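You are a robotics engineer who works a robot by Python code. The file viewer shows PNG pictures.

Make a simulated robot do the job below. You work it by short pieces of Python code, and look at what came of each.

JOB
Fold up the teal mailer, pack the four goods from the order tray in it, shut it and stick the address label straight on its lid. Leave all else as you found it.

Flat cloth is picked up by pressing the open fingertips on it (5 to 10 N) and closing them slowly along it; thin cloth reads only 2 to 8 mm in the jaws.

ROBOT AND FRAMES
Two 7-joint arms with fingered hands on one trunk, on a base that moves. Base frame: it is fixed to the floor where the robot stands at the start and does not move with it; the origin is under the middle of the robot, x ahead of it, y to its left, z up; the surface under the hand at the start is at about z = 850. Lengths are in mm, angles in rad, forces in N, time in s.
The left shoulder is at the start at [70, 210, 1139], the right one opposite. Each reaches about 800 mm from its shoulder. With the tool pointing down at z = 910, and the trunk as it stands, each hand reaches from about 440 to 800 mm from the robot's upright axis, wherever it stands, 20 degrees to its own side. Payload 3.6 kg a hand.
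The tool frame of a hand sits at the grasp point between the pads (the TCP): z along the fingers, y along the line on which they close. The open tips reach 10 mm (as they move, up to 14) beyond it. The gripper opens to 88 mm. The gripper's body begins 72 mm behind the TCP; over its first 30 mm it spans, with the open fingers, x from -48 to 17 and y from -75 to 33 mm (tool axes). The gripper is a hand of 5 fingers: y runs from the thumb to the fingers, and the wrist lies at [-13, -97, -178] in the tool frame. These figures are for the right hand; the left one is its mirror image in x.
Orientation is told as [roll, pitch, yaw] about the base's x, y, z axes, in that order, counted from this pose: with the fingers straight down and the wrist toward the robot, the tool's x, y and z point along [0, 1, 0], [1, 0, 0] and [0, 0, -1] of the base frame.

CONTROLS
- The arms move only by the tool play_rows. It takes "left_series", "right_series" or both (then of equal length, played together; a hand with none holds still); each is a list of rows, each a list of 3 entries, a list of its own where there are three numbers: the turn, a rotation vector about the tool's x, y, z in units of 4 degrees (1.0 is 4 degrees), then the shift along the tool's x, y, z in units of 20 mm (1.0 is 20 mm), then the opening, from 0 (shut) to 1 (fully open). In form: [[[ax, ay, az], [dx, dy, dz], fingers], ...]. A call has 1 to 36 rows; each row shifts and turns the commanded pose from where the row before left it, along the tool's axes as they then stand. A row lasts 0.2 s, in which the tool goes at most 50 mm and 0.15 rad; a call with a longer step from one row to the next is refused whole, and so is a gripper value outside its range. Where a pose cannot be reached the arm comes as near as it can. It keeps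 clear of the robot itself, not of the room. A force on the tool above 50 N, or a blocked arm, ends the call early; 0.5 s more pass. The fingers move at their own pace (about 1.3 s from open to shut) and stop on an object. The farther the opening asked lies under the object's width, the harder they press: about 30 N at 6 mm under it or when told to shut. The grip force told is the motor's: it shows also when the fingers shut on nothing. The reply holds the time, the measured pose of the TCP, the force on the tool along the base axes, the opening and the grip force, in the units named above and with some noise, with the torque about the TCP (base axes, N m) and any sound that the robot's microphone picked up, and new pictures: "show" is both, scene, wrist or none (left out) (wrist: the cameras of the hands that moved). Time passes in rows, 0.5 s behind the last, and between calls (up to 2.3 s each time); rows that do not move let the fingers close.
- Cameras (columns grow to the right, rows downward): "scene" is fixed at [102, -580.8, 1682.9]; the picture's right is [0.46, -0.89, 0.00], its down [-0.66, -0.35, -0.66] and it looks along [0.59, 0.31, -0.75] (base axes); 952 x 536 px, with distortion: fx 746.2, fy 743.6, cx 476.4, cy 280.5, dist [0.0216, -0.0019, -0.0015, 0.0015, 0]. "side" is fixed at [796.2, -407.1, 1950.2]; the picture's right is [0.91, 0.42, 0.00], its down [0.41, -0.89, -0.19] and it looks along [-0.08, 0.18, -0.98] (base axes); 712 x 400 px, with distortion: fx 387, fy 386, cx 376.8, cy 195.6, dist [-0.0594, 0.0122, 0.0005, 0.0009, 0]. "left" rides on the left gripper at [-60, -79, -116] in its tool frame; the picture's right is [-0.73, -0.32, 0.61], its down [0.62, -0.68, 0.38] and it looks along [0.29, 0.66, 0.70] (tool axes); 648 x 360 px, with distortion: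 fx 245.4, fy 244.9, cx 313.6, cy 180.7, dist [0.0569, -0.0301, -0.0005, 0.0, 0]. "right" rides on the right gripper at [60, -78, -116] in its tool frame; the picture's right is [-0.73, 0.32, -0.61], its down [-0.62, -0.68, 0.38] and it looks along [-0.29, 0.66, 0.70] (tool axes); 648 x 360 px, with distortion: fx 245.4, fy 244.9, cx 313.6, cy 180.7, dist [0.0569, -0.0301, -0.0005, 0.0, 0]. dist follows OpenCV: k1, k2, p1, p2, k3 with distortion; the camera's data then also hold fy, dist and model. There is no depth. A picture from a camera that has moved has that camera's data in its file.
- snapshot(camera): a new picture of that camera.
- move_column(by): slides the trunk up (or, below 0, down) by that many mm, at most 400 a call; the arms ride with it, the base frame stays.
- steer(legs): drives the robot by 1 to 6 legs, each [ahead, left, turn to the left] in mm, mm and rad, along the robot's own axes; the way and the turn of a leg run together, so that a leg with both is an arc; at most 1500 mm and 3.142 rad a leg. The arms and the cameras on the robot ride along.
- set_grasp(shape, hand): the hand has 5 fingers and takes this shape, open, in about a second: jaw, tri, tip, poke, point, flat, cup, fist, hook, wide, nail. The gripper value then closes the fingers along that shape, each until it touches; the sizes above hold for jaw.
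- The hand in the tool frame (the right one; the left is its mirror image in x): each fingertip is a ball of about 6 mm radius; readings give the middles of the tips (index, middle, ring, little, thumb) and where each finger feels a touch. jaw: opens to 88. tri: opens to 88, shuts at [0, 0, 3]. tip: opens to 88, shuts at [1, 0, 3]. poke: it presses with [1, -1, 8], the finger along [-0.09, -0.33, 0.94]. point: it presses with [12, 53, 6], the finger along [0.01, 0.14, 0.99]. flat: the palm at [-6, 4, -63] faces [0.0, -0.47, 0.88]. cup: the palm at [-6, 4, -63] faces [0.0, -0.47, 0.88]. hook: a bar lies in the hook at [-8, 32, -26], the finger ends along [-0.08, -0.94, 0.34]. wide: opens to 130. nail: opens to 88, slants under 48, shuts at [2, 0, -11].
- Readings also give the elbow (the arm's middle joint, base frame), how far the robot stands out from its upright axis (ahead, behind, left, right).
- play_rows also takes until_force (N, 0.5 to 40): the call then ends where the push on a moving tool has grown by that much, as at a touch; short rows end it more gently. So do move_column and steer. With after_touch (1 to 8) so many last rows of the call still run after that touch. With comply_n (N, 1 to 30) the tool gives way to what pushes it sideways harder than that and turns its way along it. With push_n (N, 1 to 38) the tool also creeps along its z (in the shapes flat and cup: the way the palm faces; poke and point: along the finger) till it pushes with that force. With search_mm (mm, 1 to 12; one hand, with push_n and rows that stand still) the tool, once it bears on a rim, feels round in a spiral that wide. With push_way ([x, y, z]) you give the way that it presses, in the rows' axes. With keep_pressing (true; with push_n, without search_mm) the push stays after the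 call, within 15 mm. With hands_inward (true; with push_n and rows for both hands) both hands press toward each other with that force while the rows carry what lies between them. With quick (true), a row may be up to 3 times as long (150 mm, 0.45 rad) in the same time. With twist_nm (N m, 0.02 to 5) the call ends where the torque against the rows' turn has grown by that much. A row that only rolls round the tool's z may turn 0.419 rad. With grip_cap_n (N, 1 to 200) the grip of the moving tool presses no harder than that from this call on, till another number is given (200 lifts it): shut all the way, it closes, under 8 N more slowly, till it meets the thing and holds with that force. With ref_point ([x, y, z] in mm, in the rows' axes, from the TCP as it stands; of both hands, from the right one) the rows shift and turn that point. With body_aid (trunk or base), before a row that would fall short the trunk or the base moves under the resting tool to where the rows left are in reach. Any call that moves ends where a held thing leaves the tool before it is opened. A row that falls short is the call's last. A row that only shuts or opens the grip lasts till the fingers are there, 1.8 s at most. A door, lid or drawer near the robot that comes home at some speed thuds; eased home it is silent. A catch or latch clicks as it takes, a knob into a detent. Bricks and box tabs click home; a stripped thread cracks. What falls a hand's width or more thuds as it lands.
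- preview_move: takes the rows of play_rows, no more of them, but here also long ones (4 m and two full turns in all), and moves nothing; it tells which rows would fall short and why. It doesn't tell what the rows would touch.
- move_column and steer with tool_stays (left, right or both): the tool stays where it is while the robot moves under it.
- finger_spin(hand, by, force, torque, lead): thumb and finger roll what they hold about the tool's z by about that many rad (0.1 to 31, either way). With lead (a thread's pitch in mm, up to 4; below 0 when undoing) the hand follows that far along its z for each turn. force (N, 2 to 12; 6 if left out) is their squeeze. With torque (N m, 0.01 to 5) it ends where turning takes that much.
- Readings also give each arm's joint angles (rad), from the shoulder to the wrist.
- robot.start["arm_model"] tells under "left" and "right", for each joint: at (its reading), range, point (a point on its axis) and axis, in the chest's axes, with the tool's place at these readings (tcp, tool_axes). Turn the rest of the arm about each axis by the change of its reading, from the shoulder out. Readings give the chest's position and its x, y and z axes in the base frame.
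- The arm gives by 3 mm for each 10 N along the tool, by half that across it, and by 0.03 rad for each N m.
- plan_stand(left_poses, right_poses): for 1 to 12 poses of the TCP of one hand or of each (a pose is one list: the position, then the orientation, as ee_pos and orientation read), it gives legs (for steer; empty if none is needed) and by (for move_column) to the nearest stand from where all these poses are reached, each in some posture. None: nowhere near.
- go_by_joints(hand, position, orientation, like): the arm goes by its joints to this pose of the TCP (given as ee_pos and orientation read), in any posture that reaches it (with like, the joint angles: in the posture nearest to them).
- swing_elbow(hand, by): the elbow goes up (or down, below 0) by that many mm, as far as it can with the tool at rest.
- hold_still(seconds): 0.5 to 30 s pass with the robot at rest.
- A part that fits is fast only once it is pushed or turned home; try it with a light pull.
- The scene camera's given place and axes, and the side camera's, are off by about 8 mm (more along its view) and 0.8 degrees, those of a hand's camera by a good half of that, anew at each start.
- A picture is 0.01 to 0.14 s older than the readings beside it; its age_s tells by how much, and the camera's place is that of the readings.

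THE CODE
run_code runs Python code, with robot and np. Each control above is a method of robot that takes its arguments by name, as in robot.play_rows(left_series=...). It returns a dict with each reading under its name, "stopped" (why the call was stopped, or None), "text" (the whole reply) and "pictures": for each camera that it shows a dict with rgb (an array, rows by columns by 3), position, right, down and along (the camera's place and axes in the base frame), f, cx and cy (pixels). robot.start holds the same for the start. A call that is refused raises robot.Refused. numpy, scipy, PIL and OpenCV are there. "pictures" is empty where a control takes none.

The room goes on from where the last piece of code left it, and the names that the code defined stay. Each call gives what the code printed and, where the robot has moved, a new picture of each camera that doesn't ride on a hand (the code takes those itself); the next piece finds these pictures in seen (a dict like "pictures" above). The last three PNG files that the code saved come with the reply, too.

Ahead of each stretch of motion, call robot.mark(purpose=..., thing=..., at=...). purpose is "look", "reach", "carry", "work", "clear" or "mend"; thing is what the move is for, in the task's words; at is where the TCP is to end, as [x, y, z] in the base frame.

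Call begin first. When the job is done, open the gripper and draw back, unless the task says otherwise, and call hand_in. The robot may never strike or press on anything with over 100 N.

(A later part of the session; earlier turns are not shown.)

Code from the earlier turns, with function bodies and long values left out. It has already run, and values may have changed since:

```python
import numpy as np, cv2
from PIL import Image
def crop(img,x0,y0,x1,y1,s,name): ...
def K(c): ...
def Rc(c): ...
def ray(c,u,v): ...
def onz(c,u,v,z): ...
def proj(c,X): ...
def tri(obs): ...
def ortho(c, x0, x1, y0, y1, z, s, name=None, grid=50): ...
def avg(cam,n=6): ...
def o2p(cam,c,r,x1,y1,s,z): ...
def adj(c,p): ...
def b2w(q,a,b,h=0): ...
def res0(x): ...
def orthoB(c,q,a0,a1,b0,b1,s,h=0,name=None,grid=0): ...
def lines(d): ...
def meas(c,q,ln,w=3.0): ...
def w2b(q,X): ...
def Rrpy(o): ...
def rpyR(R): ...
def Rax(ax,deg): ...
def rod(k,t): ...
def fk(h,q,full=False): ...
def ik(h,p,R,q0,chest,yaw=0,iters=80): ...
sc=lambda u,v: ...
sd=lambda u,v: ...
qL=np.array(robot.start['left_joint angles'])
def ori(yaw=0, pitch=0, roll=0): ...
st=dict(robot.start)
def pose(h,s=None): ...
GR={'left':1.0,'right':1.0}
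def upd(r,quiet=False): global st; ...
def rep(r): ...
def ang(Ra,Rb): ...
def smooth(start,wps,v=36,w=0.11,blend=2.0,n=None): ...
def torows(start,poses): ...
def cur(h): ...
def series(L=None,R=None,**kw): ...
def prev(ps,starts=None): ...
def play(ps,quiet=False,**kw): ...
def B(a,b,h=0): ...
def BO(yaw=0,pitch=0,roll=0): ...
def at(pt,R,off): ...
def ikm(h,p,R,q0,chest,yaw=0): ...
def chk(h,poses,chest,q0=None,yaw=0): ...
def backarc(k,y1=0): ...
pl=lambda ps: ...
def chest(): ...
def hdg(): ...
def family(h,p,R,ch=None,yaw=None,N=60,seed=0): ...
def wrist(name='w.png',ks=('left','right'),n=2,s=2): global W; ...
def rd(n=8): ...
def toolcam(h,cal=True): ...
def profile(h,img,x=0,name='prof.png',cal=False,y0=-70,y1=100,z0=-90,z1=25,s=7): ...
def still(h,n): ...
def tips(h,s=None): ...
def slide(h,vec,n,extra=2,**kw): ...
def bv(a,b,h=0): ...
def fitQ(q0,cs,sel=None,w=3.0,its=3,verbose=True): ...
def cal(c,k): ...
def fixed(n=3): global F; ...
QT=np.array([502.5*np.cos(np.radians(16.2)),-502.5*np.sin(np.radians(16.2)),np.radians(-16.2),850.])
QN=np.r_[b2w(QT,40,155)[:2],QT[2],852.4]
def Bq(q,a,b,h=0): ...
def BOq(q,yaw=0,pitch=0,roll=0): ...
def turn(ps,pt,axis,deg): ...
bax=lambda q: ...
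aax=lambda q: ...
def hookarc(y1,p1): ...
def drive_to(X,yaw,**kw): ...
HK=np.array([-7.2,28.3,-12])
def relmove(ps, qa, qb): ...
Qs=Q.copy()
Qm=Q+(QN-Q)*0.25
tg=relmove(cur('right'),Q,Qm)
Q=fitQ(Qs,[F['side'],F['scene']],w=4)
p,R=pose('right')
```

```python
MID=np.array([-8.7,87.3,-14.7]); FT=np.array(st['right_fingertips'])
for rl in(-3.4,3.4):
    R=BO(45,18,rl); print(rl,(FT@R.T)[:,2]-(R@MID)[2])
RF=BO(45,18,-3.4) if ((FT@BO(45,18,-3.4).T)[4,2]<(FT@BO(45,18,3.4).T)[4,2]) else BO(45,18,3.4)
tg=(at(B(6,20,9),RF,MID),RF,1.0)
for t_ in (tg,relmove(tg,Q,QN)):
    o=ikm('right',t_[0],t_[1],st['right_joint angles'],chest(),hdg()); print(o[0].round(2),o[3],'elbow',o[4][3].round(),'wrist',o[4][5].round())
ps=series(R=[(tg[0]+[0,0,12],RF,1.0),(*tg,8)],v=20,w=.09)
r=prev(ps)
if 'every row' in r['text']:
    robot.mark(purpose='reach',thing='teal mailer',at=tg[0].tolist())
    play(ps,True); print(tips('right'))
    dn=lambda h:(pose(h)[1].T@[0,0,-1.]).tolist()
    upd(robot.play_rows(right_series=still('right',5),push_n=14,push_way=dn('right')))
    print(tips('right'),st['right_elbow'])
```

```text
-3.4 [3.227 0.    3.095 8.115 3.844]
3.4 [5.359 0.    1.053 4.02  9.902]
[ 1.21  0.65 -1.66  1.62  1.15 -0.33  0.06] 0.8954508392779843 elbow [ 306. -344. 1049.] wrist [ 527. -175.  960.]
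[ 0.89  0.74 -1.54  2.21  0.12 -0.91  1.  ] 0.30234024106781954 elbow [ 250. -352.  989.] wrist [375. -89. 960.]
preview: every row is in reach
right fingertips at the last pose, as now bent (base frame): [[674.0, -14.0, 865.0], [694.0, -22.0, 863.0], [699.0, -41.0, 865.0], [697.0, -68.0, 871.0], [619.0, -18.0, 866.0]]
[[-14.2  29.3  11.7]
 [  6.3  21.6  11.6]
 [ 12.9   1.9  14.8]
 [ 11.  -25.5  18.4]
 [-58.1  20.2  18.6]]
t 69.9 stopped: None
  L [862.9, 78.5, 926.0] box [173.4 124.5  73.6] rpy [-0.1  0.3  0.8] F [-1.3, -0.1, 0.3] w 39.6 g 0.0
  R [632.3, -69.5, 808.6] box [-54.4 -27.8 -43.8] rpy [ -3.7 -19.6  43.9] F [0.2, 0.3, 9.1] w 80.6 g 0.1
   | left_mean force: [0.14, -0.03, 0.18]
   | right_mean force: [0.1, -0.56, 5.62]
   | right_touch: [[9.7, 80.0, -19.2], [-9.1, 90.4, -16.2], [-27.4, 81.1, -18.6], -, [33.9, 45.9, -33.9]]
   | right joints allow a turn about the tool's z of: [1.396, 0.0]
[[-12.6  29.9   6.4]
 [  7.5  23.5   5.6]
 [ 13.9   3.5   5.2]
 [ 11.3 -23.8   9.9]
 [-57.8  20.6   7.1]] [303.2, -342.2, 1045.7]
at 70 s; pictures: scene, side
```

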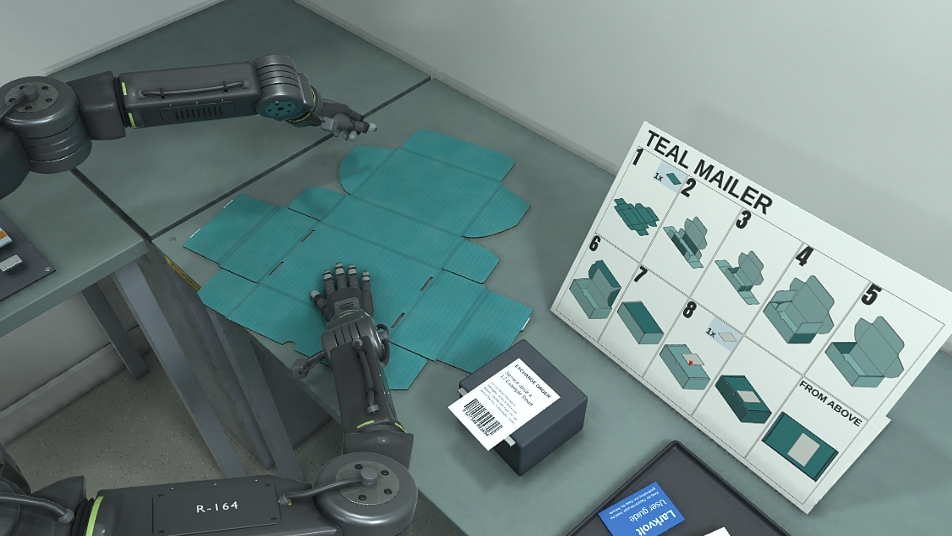

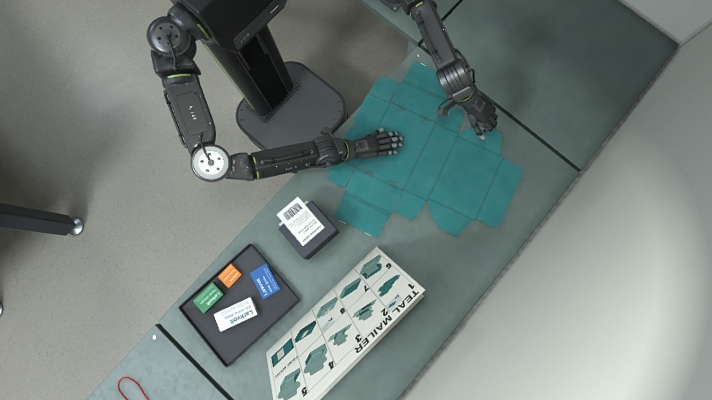

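```python
Qs=Q.copy(); Qm=Q+(QN-Q)*0.25
tg=relmove(cur('right'),Q,Qm)
robot.mark(purpose='carry',thing='teal mailer',at=relmove(cur('right'),Q,QN)[0].tolist())
play({'right':smooth(cur('right'),[tg],v=8)},push_n=11,push_way=dn('right'))
fixed()
def coarseQ(q0,cs,da=40,dth=8):
    # silhouette search for the flat blank
    half=[(-152,0),(-152,114),(-149,160),(-135,186),(-80,186),(-78,194),(-74,201),(-71,276),(71,276),(74,201),(78,194),(80,186),(135,186),(149,160),(152,114),(154,107),(165,135),(190,158),(220,173),(272,173),(295,106),(301,102),(360,102),(372,88),(372,0)]
    poly=np.array(half+[(a,-b) for a,b in half[::-1]],float)
    im=orthoB(cs,q0,-260,460,-380,380,.5).astype(int); m=((im[...,1]-im[...,0])>40).astype('f4')
    best=None
    for th in np.arange(-dth,dth+.1,.5):
        c,s=np.cos(np.radians(th)),np.sin(np.radians(th)); pp=poly@np.array([[c,s],[-s,c]])
        T=np.zeros_like(m); cv2.fillPoly(T,[np.round(np.c_[(380-pp[:,1])*.5,(460-pp[:,0])*.5]).astype('i4')],1)
        k=da//2; r=cv2.matchTemplate(m,T[k:-k,k:-k],cv2.TM_CCORR); i,j=np.unravel_index(r.argmax(),r.shape)
        if best is None or r.max()>best[0]: best=(r.max(),-(i-k)*2,-(j-k)*2,th)
    return np.r_[b2w(q0,best[1],best[2])[:2],q0[2]+np.radians(best[3]),q0[3]]
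q=coarseQ(Qm,F['side']); Q=fitQ(q,[F['side'],F['scene']],w=3); print('aim',Qm[:2],np.degrees(Qm[2])); print(tips('right'))
```

```text
t 72.0 stopped: None
  L [863.9, 78.6, 926.6] box [174.4 124.6  74.2] rpy [0.  0.3 0.8] F [-0.5, 0.0, 0.1] w 39.6 g 0.0
  R [602.5, -57.4, 809.8] box [-84.4 -16.2 -42.6] rpy [ -3.3 -20.   39.5] F [7.1, -2.1, 11.7] w 80.6 g 0.1
   | right_touch: [[10.5, 78.4, -17.3], [-9.6, 87.3, -12.9], [-26.7, 79.5, -15.0], -, -]
   | right joints allow a turn about the tool's z of: [1.222, -0.175]
95 lines, rms 0.31 [687.2 -42.8] -1.06
aim [656.465 -32.701] -4.848441178107212
[[-39.5  36.8   4.1]
 [-19.3  27.6   3. ]
 [-15.1   9.1   4.8]
 [-18.4 -17.6  12.1]
 [-84.4  31.9   9.5]]
at 72 s; pictures: scene, side
```

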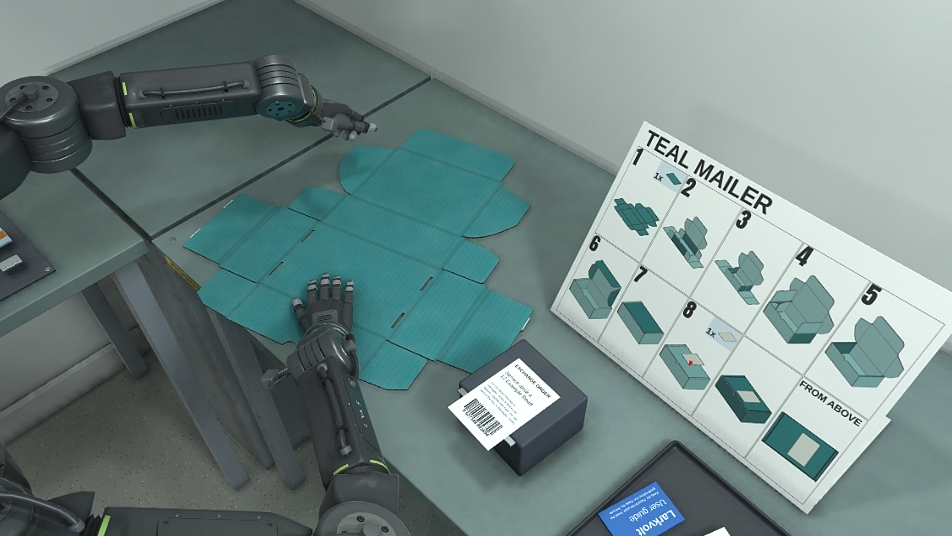

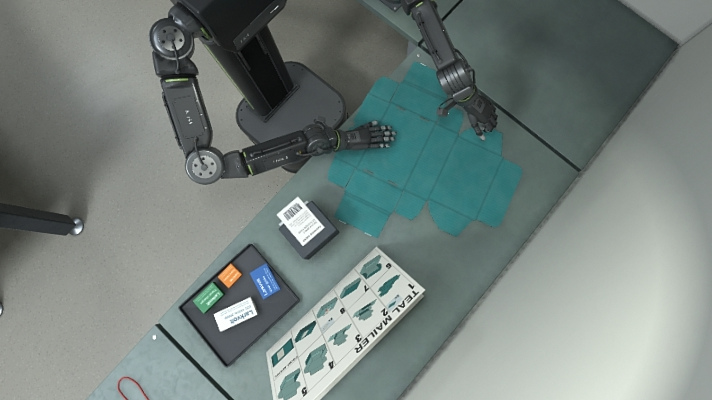

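```python
def edge_a(b):  # table edge in box coords
    f=lambda a:w2b(QT,B(a,b))[0]; return -150-f(-150)/(f(-149)-f(-150))
print([(b,round(edge_a(b),1)) for b in(100,114,130,145,158,175)])
orthoB(F['scene'],Q,-180,-60,60,290,5,name='b.png',grid=10)
TH=np.array([1,-24.5,-12.7])
def lifter(yw,pt): R=BO(yw,pt); return [(at(B(-146,150,-12),R,TH),R),(at(B(-125,150,50),R,TH),R)]
holdp=[(B(-10,-30,-3),BO(30))]
def hookarc(y1,p1):
    o=[(at(B(298,160,15),BO(17,0),HK),BO(17,0))]
    for th in(30,60,90,105,120):
        t=np.radians(th); R=BO(17+(y1-17)*th/120,p1*th/120); o.append((at(B(76+187*np.cos(t),160,187*np.sin(t)),R,HK),R))
    return o
for X,dl in(((205,-45),-3),((220,-45),-3),((205,-20),-8),((190,0),-10)):
    ch=np.r_[X[0]+3,X[1],1139]; yw=np.radians(dl)
    print(X,dl,'R',chk('right',lifter(0,28)+lifter(20,28)+holdp,ch,yaw=yw),'| L',chk('left',hookarc(0,15),ch,qL,yaw=yw),'|',chk('left',hookarc(-10,5),ch,qL,yaw=yw))
```

```text
[(100, np.float64(-148.4)), (114, np.float64(-144.6)), (130, np.float64(-140.3)), (145, np.float64(-136.2)), (158, np.float64(-132.7)), (175, np.float64(-128.1))]
(205, -45) -3 R 0.05 0.00 0.23 0.11 0.38 | L 0.48 0.30 0.22 0.15 0.12 (19) | 0.48 0.31 0.25 0.21 0.21 0.05
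(220, -45) -3 R 0.06 0.00 0.23 0.11 0.36 | L 0.44 0.28 0.21 0.14 0.07 (37) | 0.44 0.30 0.24 0.20 0.17 0.00
(205, -20) -8 R 0.10 0.00 0.25 0.14 0.43 | L 0.43 0.27 0.18 0.11 0.06 (38) | 0.43 0.28 0.22 0.17 0.16 0.00
(190, 0) -10 R 0.13 0.01 0.27 0.17 0.18 | L 0.44 0.26 0.18 0.10 0.06 (24) | 0.44 0.28 0.21 0.17 0.16 0.03
at 72 s; pictures: b.png
```

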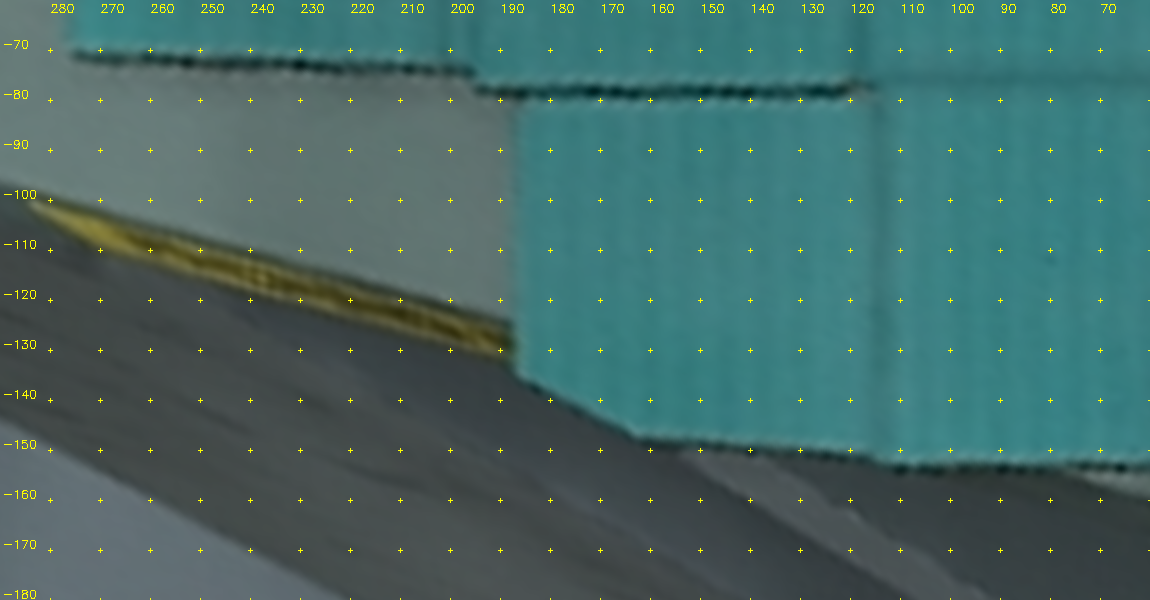

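```python
def rframe(X,yaw): return np.array([X[0],X[1],yaw,0.])
XS,YS=np.array([205,-40]),np.radians(-4)
RLf=BO(42,24); THR=np.array([1,-24.5,-12.7])
tg=(at(B(-175,130,65),RLf,THR),RLf,1.0)
x,y,hd=st['robot x, y, heading']
tgr=relmove(tg,rframe(XS,YS),rframe([x,y],hd)); print(tgr[0])
p,R=pose('right')
ps=series(R=[(p+[0,0,40],R,1.0,20),tgr]); r=prev(ps)
if 'every row' in r['text']:
    robot.mark(purpose='mend',thing='teal mailer',at=at(B(-145,140,-12),RLf,THR).tolist())
    play(ps,True)
    upd(robot.set_grasp(shape='nail',hand='right'),True); GR['right']=1.0
    drive_to(XS,YS)
    print(tips('right'),tips('left'))
    RLh=BO(17,0)
    ps=series(L=[(at(B(318,163,75),RLh,HK),RLh,1.0)],R=[(at(B(-172,128,45),RLf,THR),RLf,0.45),(at(B(-163,130,-2),RLf,THR),RLf,0.42,14)],v=20); prev(ps)
```

```text
[455.72  179.303 915.763]
preview: every row is in reach
right fingertips at the last pose, as now bent (base frame): [[503.0, 224.0, 957.0], [521.0, 211.0, 957.0], [523.0, 192.0, 956.0], [515.0, 166.0, 962.0], [458.0, 225.0, 961.0]]
t 79.0 stopped: None
  L [956.8, 93.0, 924.9] box [267.  140.7  72.5] rpy [-0.1 -0.1 12.1] F [-0.4, 0.8, 1.4] w 39.6 g 0.1
  R [530.6, 110.7, 906.7] box [-159.4  150.5   54.3] rpy [ -0.7 -22.3  41.7] F [-0.4, -0.1, 0.6] w 88.0 g 0.0
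leg [ 125.753 -120.672    0.199] robot [201.9, -39.6, -0.073] aim [205 -40] -0.07
[[-126.3  181.6   70.9]
 [-168.1  132.9   88.8]
 [-162.7  120.2   94.9]
 [-159.1  110.1  100.5]
 [-192.8  118.7   34.3]] [[296.3 140.   87.1]
 [295.6 156.2  81.3]
 [287.1 170.2  85.6]
 [275.1 182.6  97.2]
 [316.2 109.9 107.6]]
preview: every row is in reach
left fingertips at the last pose, as now bent (base frame): [[1009.0, 114.0, 930.0], [1007.0, 129.0, 925.0], [998.0, 143.0, 929.0], [986.0, 155.0, 941.0], [1030.0, 85.0, 951.0]]
right fingertips at the last pose, as now bent (base frame): [[583.0, 137.0, 867.0], [539.0, 89.0, 883.0], [544.0, 75.0, 888.0], [548.0, 65.0, 893.0], [515.0, 77.0, 827.0]]
at 79 s; pictures: scene, side
```

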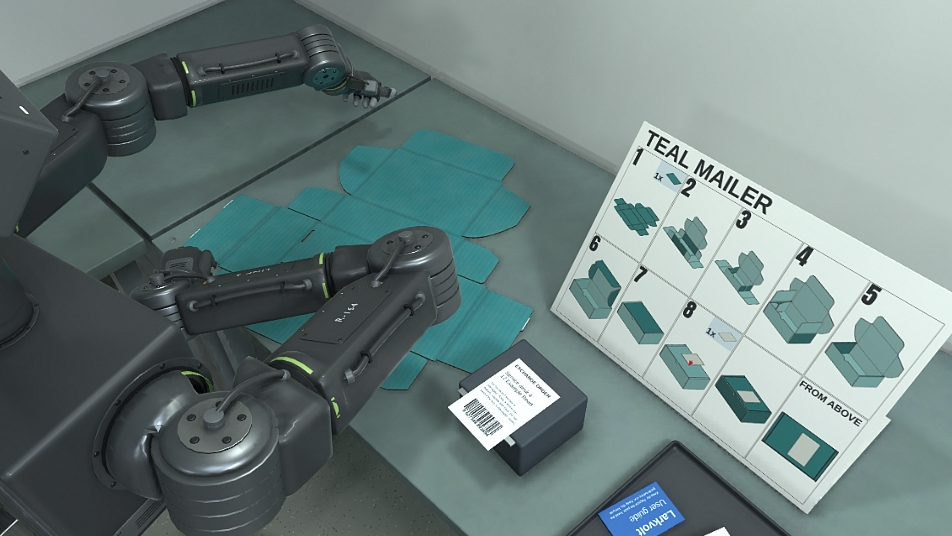

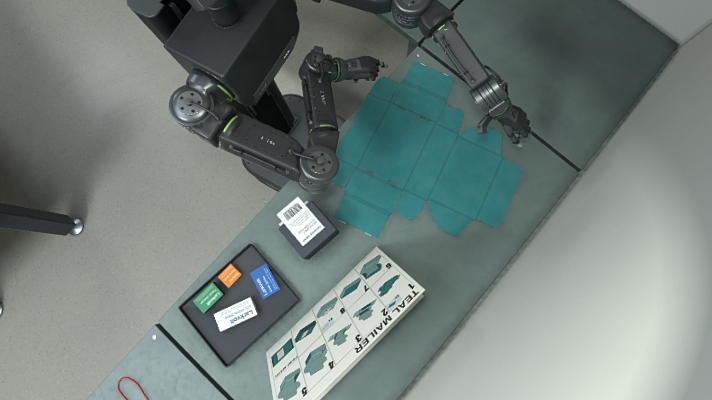

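```python
RLh=BO(17,0)
ps=series(L=[(at(B(300,166,60),RLh,HK),RLh,1.0),(at(B(295,166,14),RLh,HK),RLh,1.0,14)],R=[(at(B(-172,126,40),RLf,THR),RLf,0.45),(at(B(-164,128,-9),RLf,THR),RLf,0.42,14)],v=20)
r=prev(ps)
if 'every row' in r['text']:
    robot.mark(purpose='reach',thing='teal mailer',at=ps['right'][-1][0].tolist())
    play(ps); print(tips('right'),st['right_fingertips']); print(tips('left'))
    wrist()
```

```text
preview: every row is in reach
left fingertips at the last pose, as now bent (base frame): [[986.0, 117.0, 869.0], [985.0, 133.0, 864.0], [975.0, 147.0, 868.0], [963.0, 159.0, 880.0], [1008.0, 88.0, 890.0]]
right fingertips at the last pose, as now bent (base frame): [[582.0, 135.0, 860.0], [538.0, 88.0, 876.0], [543.0, 73.0, 881.0], [547.0, 64.0, 886.0], [514.0, 76.0, 820.0]]
t 81.8 stopped: None
  L [956.8, 116.3, 853.7] box [266.6 164.    1.3] rpy [-0.1 -0.2 16. ] F [-0.2, 0.0, 0.5] w 39.6 g 0.0
  R [547.0, 104.4, 842.6] box [-142.9  144.5   -9.8] rpy [  0.2 -23.9  41.1] F [-0.7, -0.3, 0.5] w 37.4 g 0.2
   | left joints allow a turn about the tool's z of: [0.698, -0.349]
   | right joints allow a turn about the tool's z of: [0.175, -2.269]
[[-131.6  156.6    9.8]
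 [-152.3  126.6   26.1]
 [-146.5  112.    31.6]
 [-143.2  102.7   35.2]
 [-163.3  126.6  -10.2]] [[1.4, 23.0, -11.2], [-6.9, -2.8, -40.6], [-21.6, -5.6, -47.8], [-30.6, -7.6, -52.7], [0.4, -25.0, -10.7]]
[[295.9 165.3  15.9]
 [294.1 181.3  10.2]
 [284.6 194.8  14.4]
 [271.8 206.3  26. ]
 [317.7 136.5  36.4]]
at 82 s; pictures: scene, side, w.png
```

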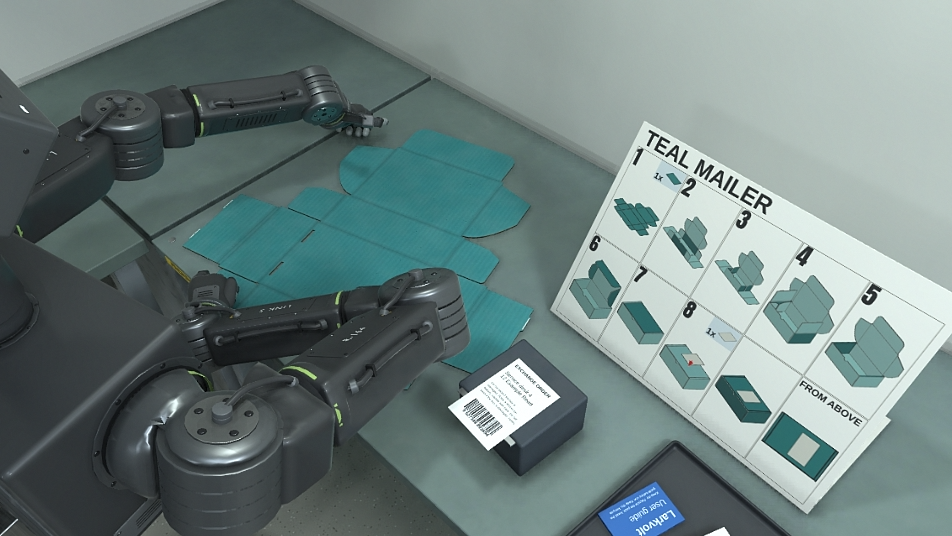

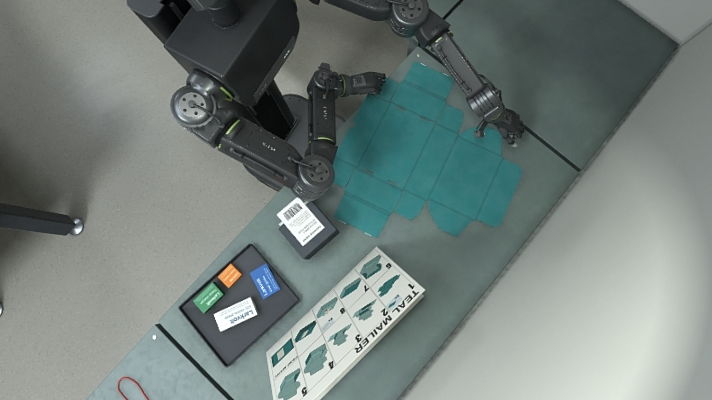

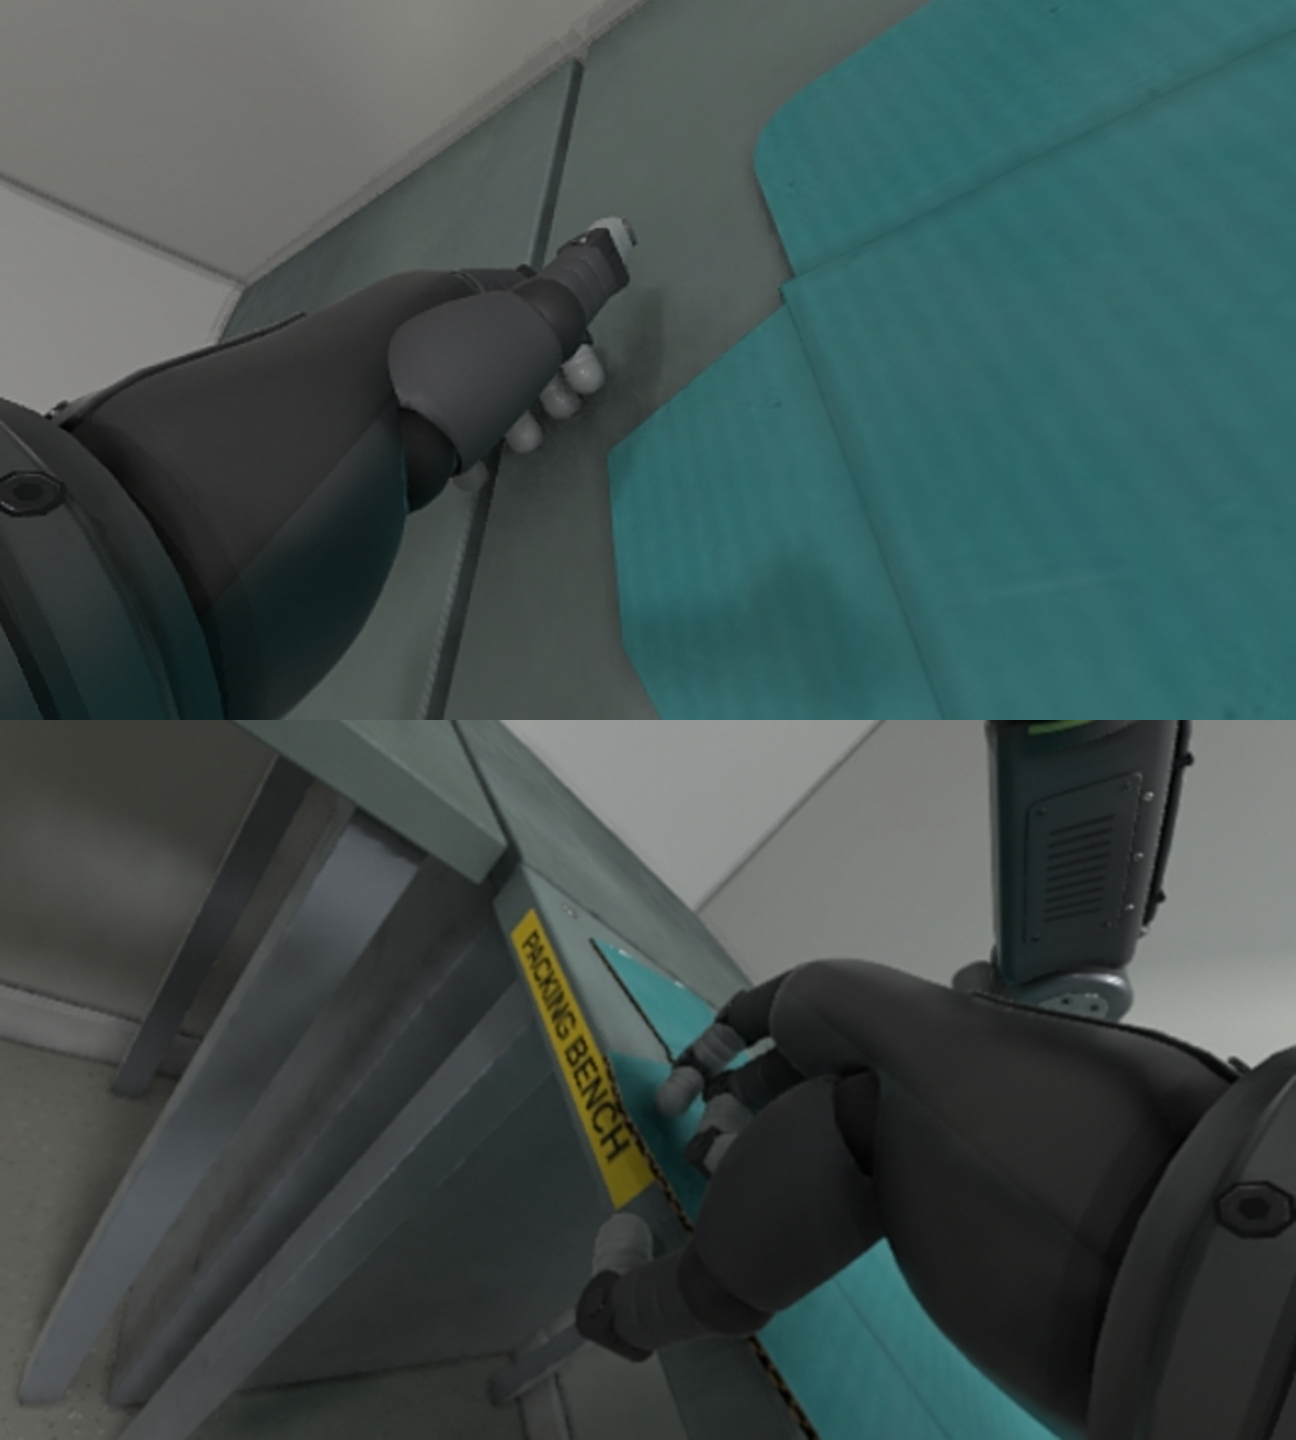

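```python
THR=np.array(st['right_fingertips'][4])
wp=[(at(B(-145.5,145,-10),RLf,THR),RLf,0.42,9),(at(B(-145.5,145,5),RLf,THR),RLf,0.42,7),(at(B(-141,144,25),RLf,THR),RLf,0.42,9),(at(B(-135,140,68),RLf,THR),RLf,0.42,12)]
ps=series(R=wp,blend=1.2); r=prev(ps)
if 'every row' in r['text']:
    robot.mark(purpose='work',thing='teal mailer',at=ps['right'][-1][0].tolist())
    play(ps); print(tips('right')[[0,4]])
    wrist()
```

```text
preview: every row is in reach
right fingertips at the last pose, as now bent (base frame): [[589.0, 130.0, 940.0], [567.0, 100.0, 955.0], [571.0, 86.0, 961.0], [576.0, 76.0, 965.0], [556.0, 100.0, 920.0]]
t 85.0 stopped: None
  L [956.9, 116.3, 853.7] box [266.7 164.    1.3] rpy [-0.1 -0.2 16. ] F [0.1, -1.0, 0.2] w 39.6 g 0.0
  R [575.0, 116.3, 922.0] box [-115.2  157.    69.6] rpy [  0.1 -24.1  40.6] F [0.1, -0.4, -0.7] w 37.9 g 0.0
   | right_touch: [-, -, -, -, [-0.3, -23.4, -16.5]]
   | right joints allow a turn about the tool's z of: [0.175, -1.92]
[[-103.8  168.9   89.2]
 [-136.5  138.7   70.5]]
at 85 s; pictures: scene, side, w.png
```

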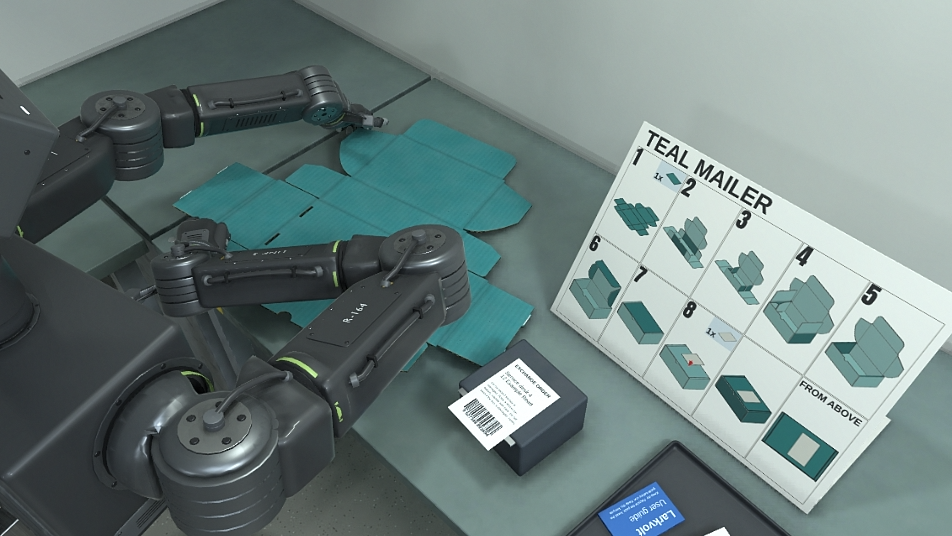

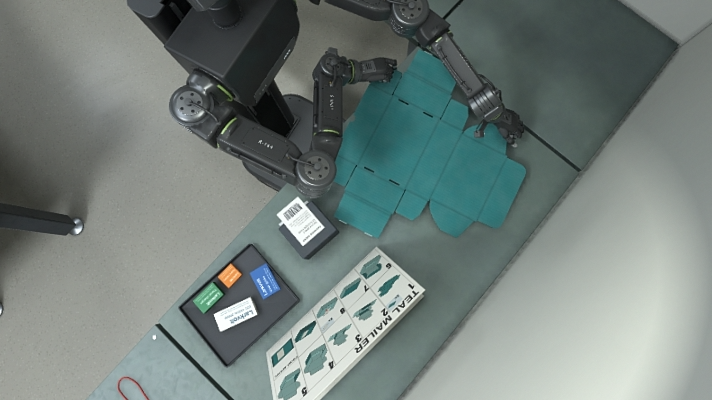

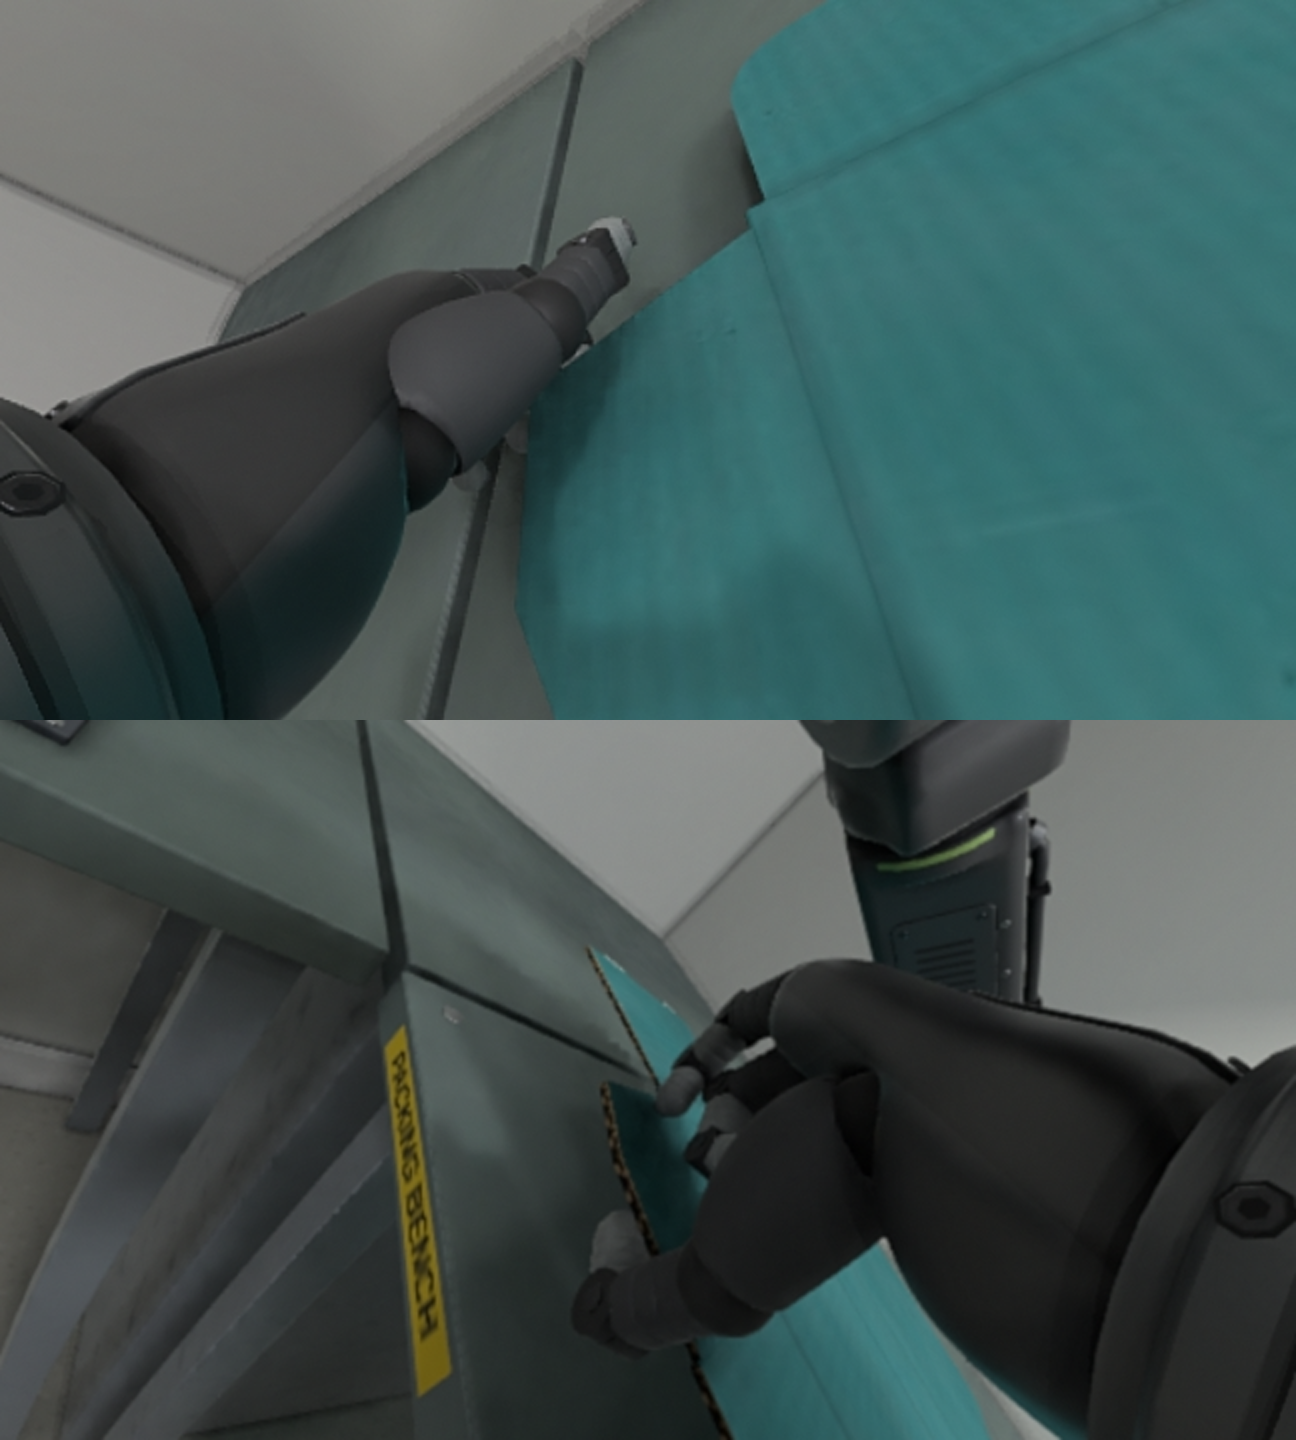

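```python
fixed(); cl=cal(W['left'],'left')
def nearest(c,u,v,a,b):
    hs=np.arange(-5,120,.5); X=np.array([w2b(Q,onz(c,u,v,Q[3]+h)) for h in hs]); i=np.hypot(X[:,0]-a,X[:,1]-b).argmin(); return X[i].round(1)
print('flap root',nearest(cl,753/2,231/2,295,106),'flap rear corner',nearest(cl,517/2,605/2,220,172))
print([w2b(Q,onz(cl,u/2,v/2,Q[3]+h)).round() for u,v in((640,314),(565,368)) for h in(25,32,40)])
crop(F['scene']['rgb'],300,80,440,200,8,'s.png')
```

```text
flap root [296.4 100.1  30. ] flap rear corner [227.6 170.6  37. ]
[array([295., 137.,  25.]), array([289., 133.,  32.]), array([282., 128.,  40.]), array([291., 165.,  25.]), array([285., 159.,  32.]), array([278., 152.,  40.])]
at 85 s; pictures: s.png
```

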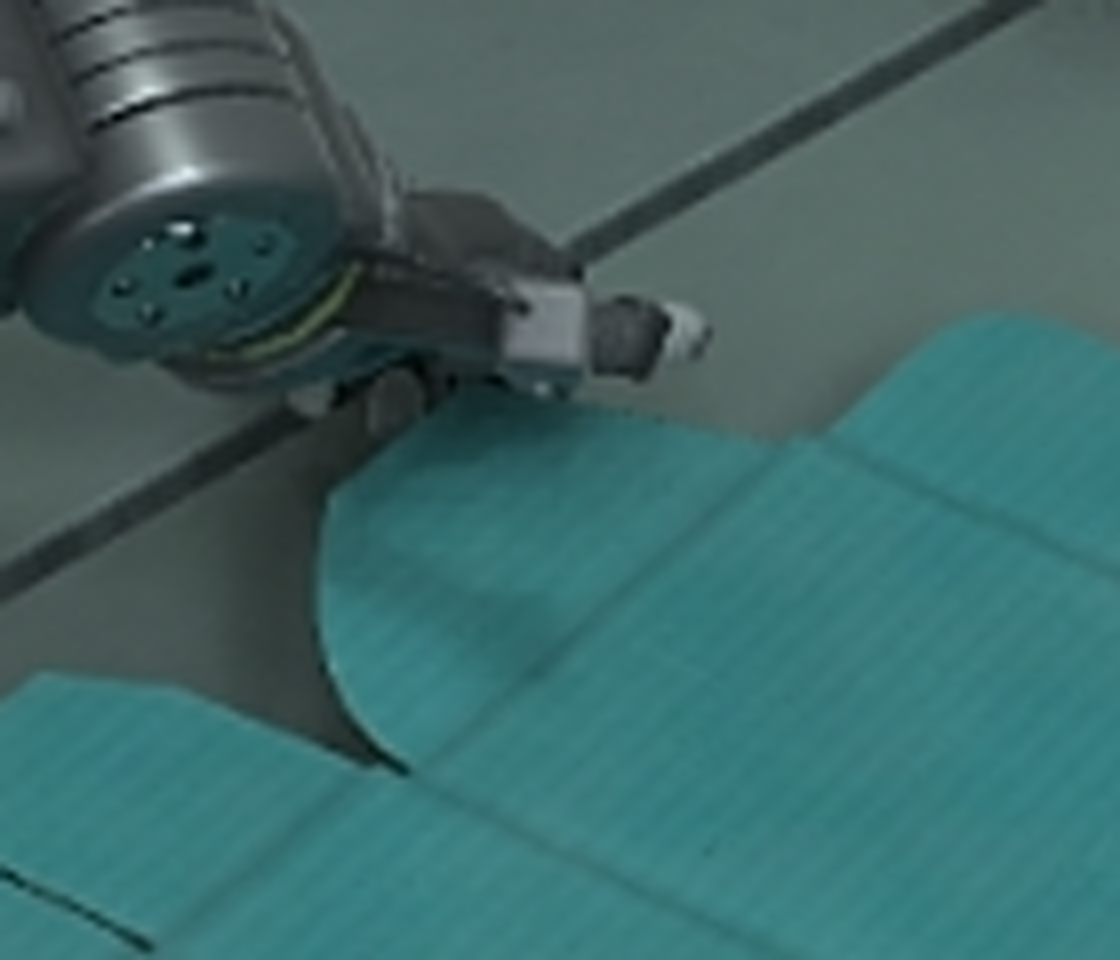

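```python
robot.mark(purpose='reach',thing='teal mailer',at=at(B(266,160,18),RLh,HK).tolist())
ps=series(L=[(at(B(280,160,18),RLh,HK),RLh,1.0),(at(B(266,158,18),RLh,HK),RLh,1.0)],R=[(at(B(-136.5,141,57),RLf,THR),RLf,0.42)],v=8,blend=1.2)
play(ps,True); print(tips('left')[[0,4]])
wrist(ks=('left',)); w1=W['left']['rgb']
robot.mark(purpose='clear',thing='teal mailer',at=at(B(-166,128,-9),RLf,THR).tolist())
play(series(R=[(at(B(-142,144,25),RLf,THR),RLf,0.42,14),(at(B(-146,145,6),RLf,THR),RLf,0.42,10),(at(B(-147,144,-10),RLf,THR),RLf,0.42,8),(at(B(-165,128,-9),RLf,THR),RLf,0.42,12)],blend=1.2))
wrist(ks=('left',)); Image.fromarray(cv2.resize(np.vstack([w1,W['left']['rgb']]),None,fx=2,fy=2,interpolation=cv2.INTER_CUBIC)).save('w.png')
fixed(); base=lambda ln:(ln[0]=='a' and abs(ln[1])<80) or (ln[0]=='b' and abs(ln[2])<75 and abs(ln[3])<75) or (ln[0]=='b' and ln[3]<-80)
q=fitQ(Q,[F['side'],F['scene']],sel=base,w=4)
```

```text
[[267.5 158.8  20.4]
 [287.7 129.3  40.9]]
t 89.3 stopped: None
  L [927.0, 109.5, 859.5] box [236.9 156.6   7.1] rpy [ 0.3  0.3 15.9] F [-0.5, -0.1, -1.5] w 40.3 g 0.0
  R [546.2, 103.8, 841.6] box [-143.7  143.9  -10.8] rpy [ -0.3 -24.   41.2] F [-0.5, -0.3, -0.2] w 37.9 g 0.1
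   | left_touch: [[-7.4, 34.0, -22.3], -, -, -, -]
   | right joints allow a turn about the tool's z of: [0.0, -2.269]
25 lines, rms 1.59 [689.1 -43.7] -1.32
at 89 s; pictures: scene, side, w.png
```

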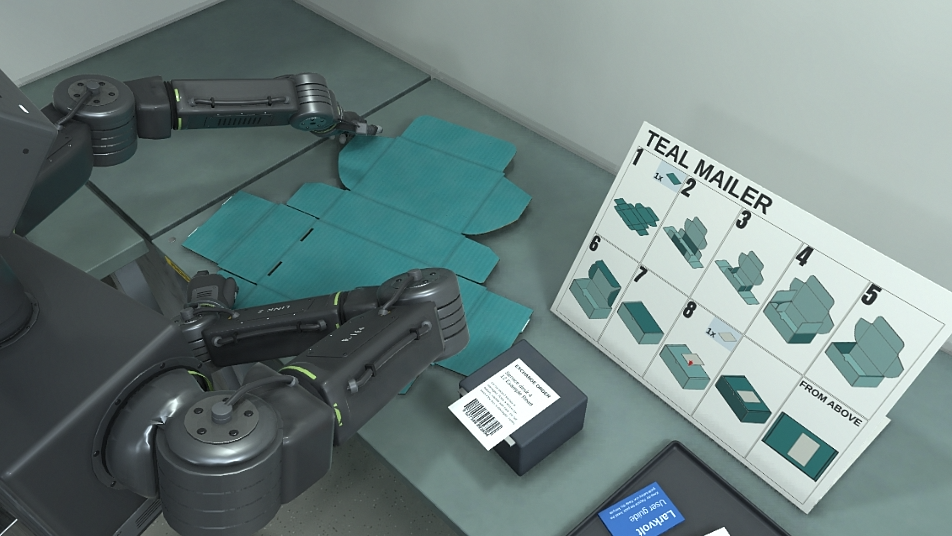

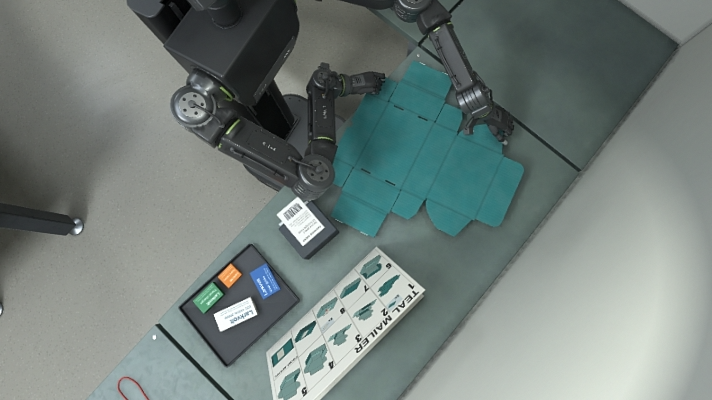

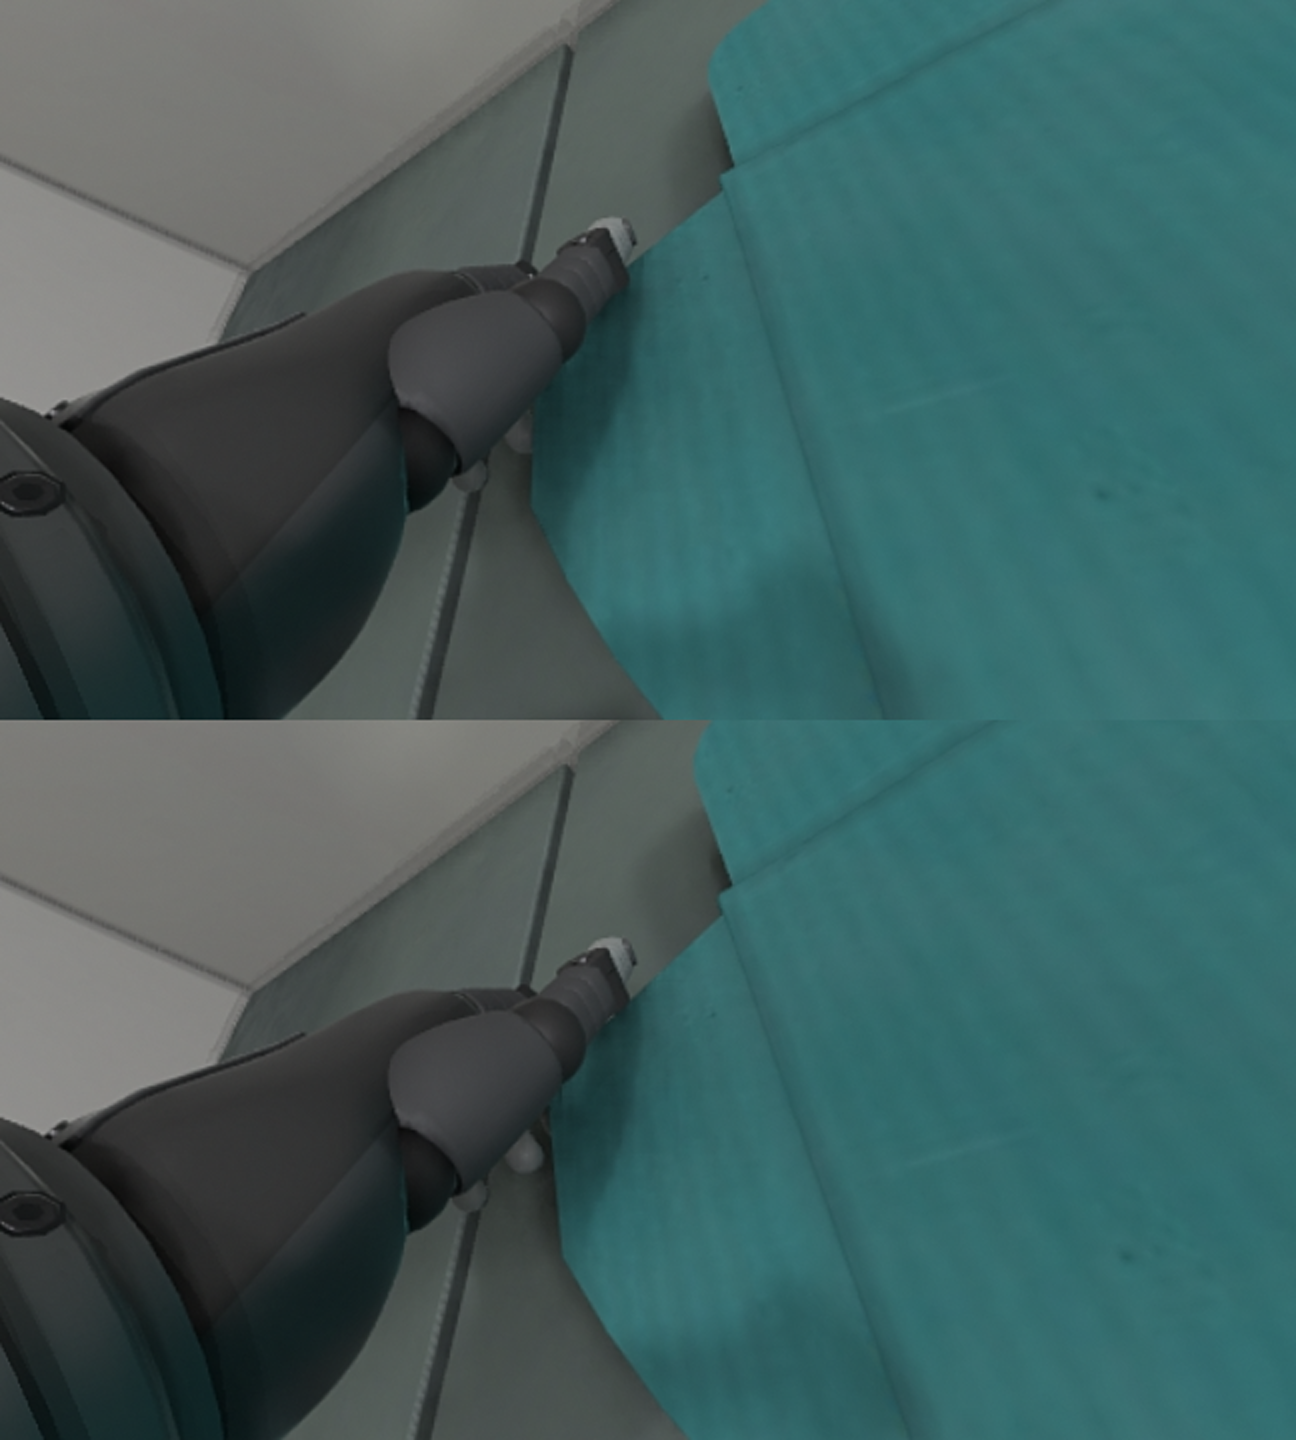

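```python
RH=BO(32,0)
ps=series(R=[(at(B(-170,122,25),RLf,THR),RLf,0.42,18),(B(-90,50,45),BO(38,10),0.42),(B(-25,-25,22),RH,0.42),(B(-25,-25,0),RH,0.42,12)],v=34); r=prev(ps)
if 'every row' in r['text']:
    robot.mark(purpose='reach',thing='teal mailer',at=B(-25,-25,-5).tolist())
    play(ps,True)
    robot.mark(purpose='work',thing='teal mailer',at=B(-25,-25,-5).tolist())
    upd(robot.play_rows(right_series=still('right',4),push_n=14,keep_pressing=True))
    fixed(); Q=fitQ(q,[F['side'],F['scene']],sel=base,w=4); print(tips('left')[0],tips('right')[[0,4]])
```

```text
preview: every row is in reach
right fingertips at the last pose, as now bent (base frame): [[682.0, -53.0, 864.0], [663.0, -74.0, 893.0], [668.0, -88.0, 900.0], [672.0, -97.0, 905.0], [641.0, -79.0, 865.0]]
t 93.5 stopped: None
  L [925.7, 109.3, 859.9] box [235.6 156.4   7.5] rpy [ 0.3  0.3 15.9] F [0.6, -0.3, -0.3] w 39.9 g 0.1
  R [663.1, -65.5, 847.9] box [-23.7 -23.2  -4.5] rpy [ 0.  -0.1 30.8] F [0.8, -1.5, 17.5] w 38.6 g 0.0
   | left_mean force: [-0.04, 0.02, -1.02]
   | left_touch: [[-8.2, 35.0, -21.4], -, -, -, -]
   | right_mean force: [0.53, -1.01, 8.75]
   | right_still pressing with: 14
   | right_touch: [[3.7, 21.3, -5.9], -, -, -, [-1.7, -22.1, -5.3]]
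   | right joints allow a turn about the tool's z of: [2.443, -0.524]
0 lines, rms nan [1342.3  -67.9] -1.84
[-393.   165.5   21. ] [[-659.6   -5.8    8.2]
 [-700.1  -33.     7.9]]
at 94 s; pictures: scene, side
```

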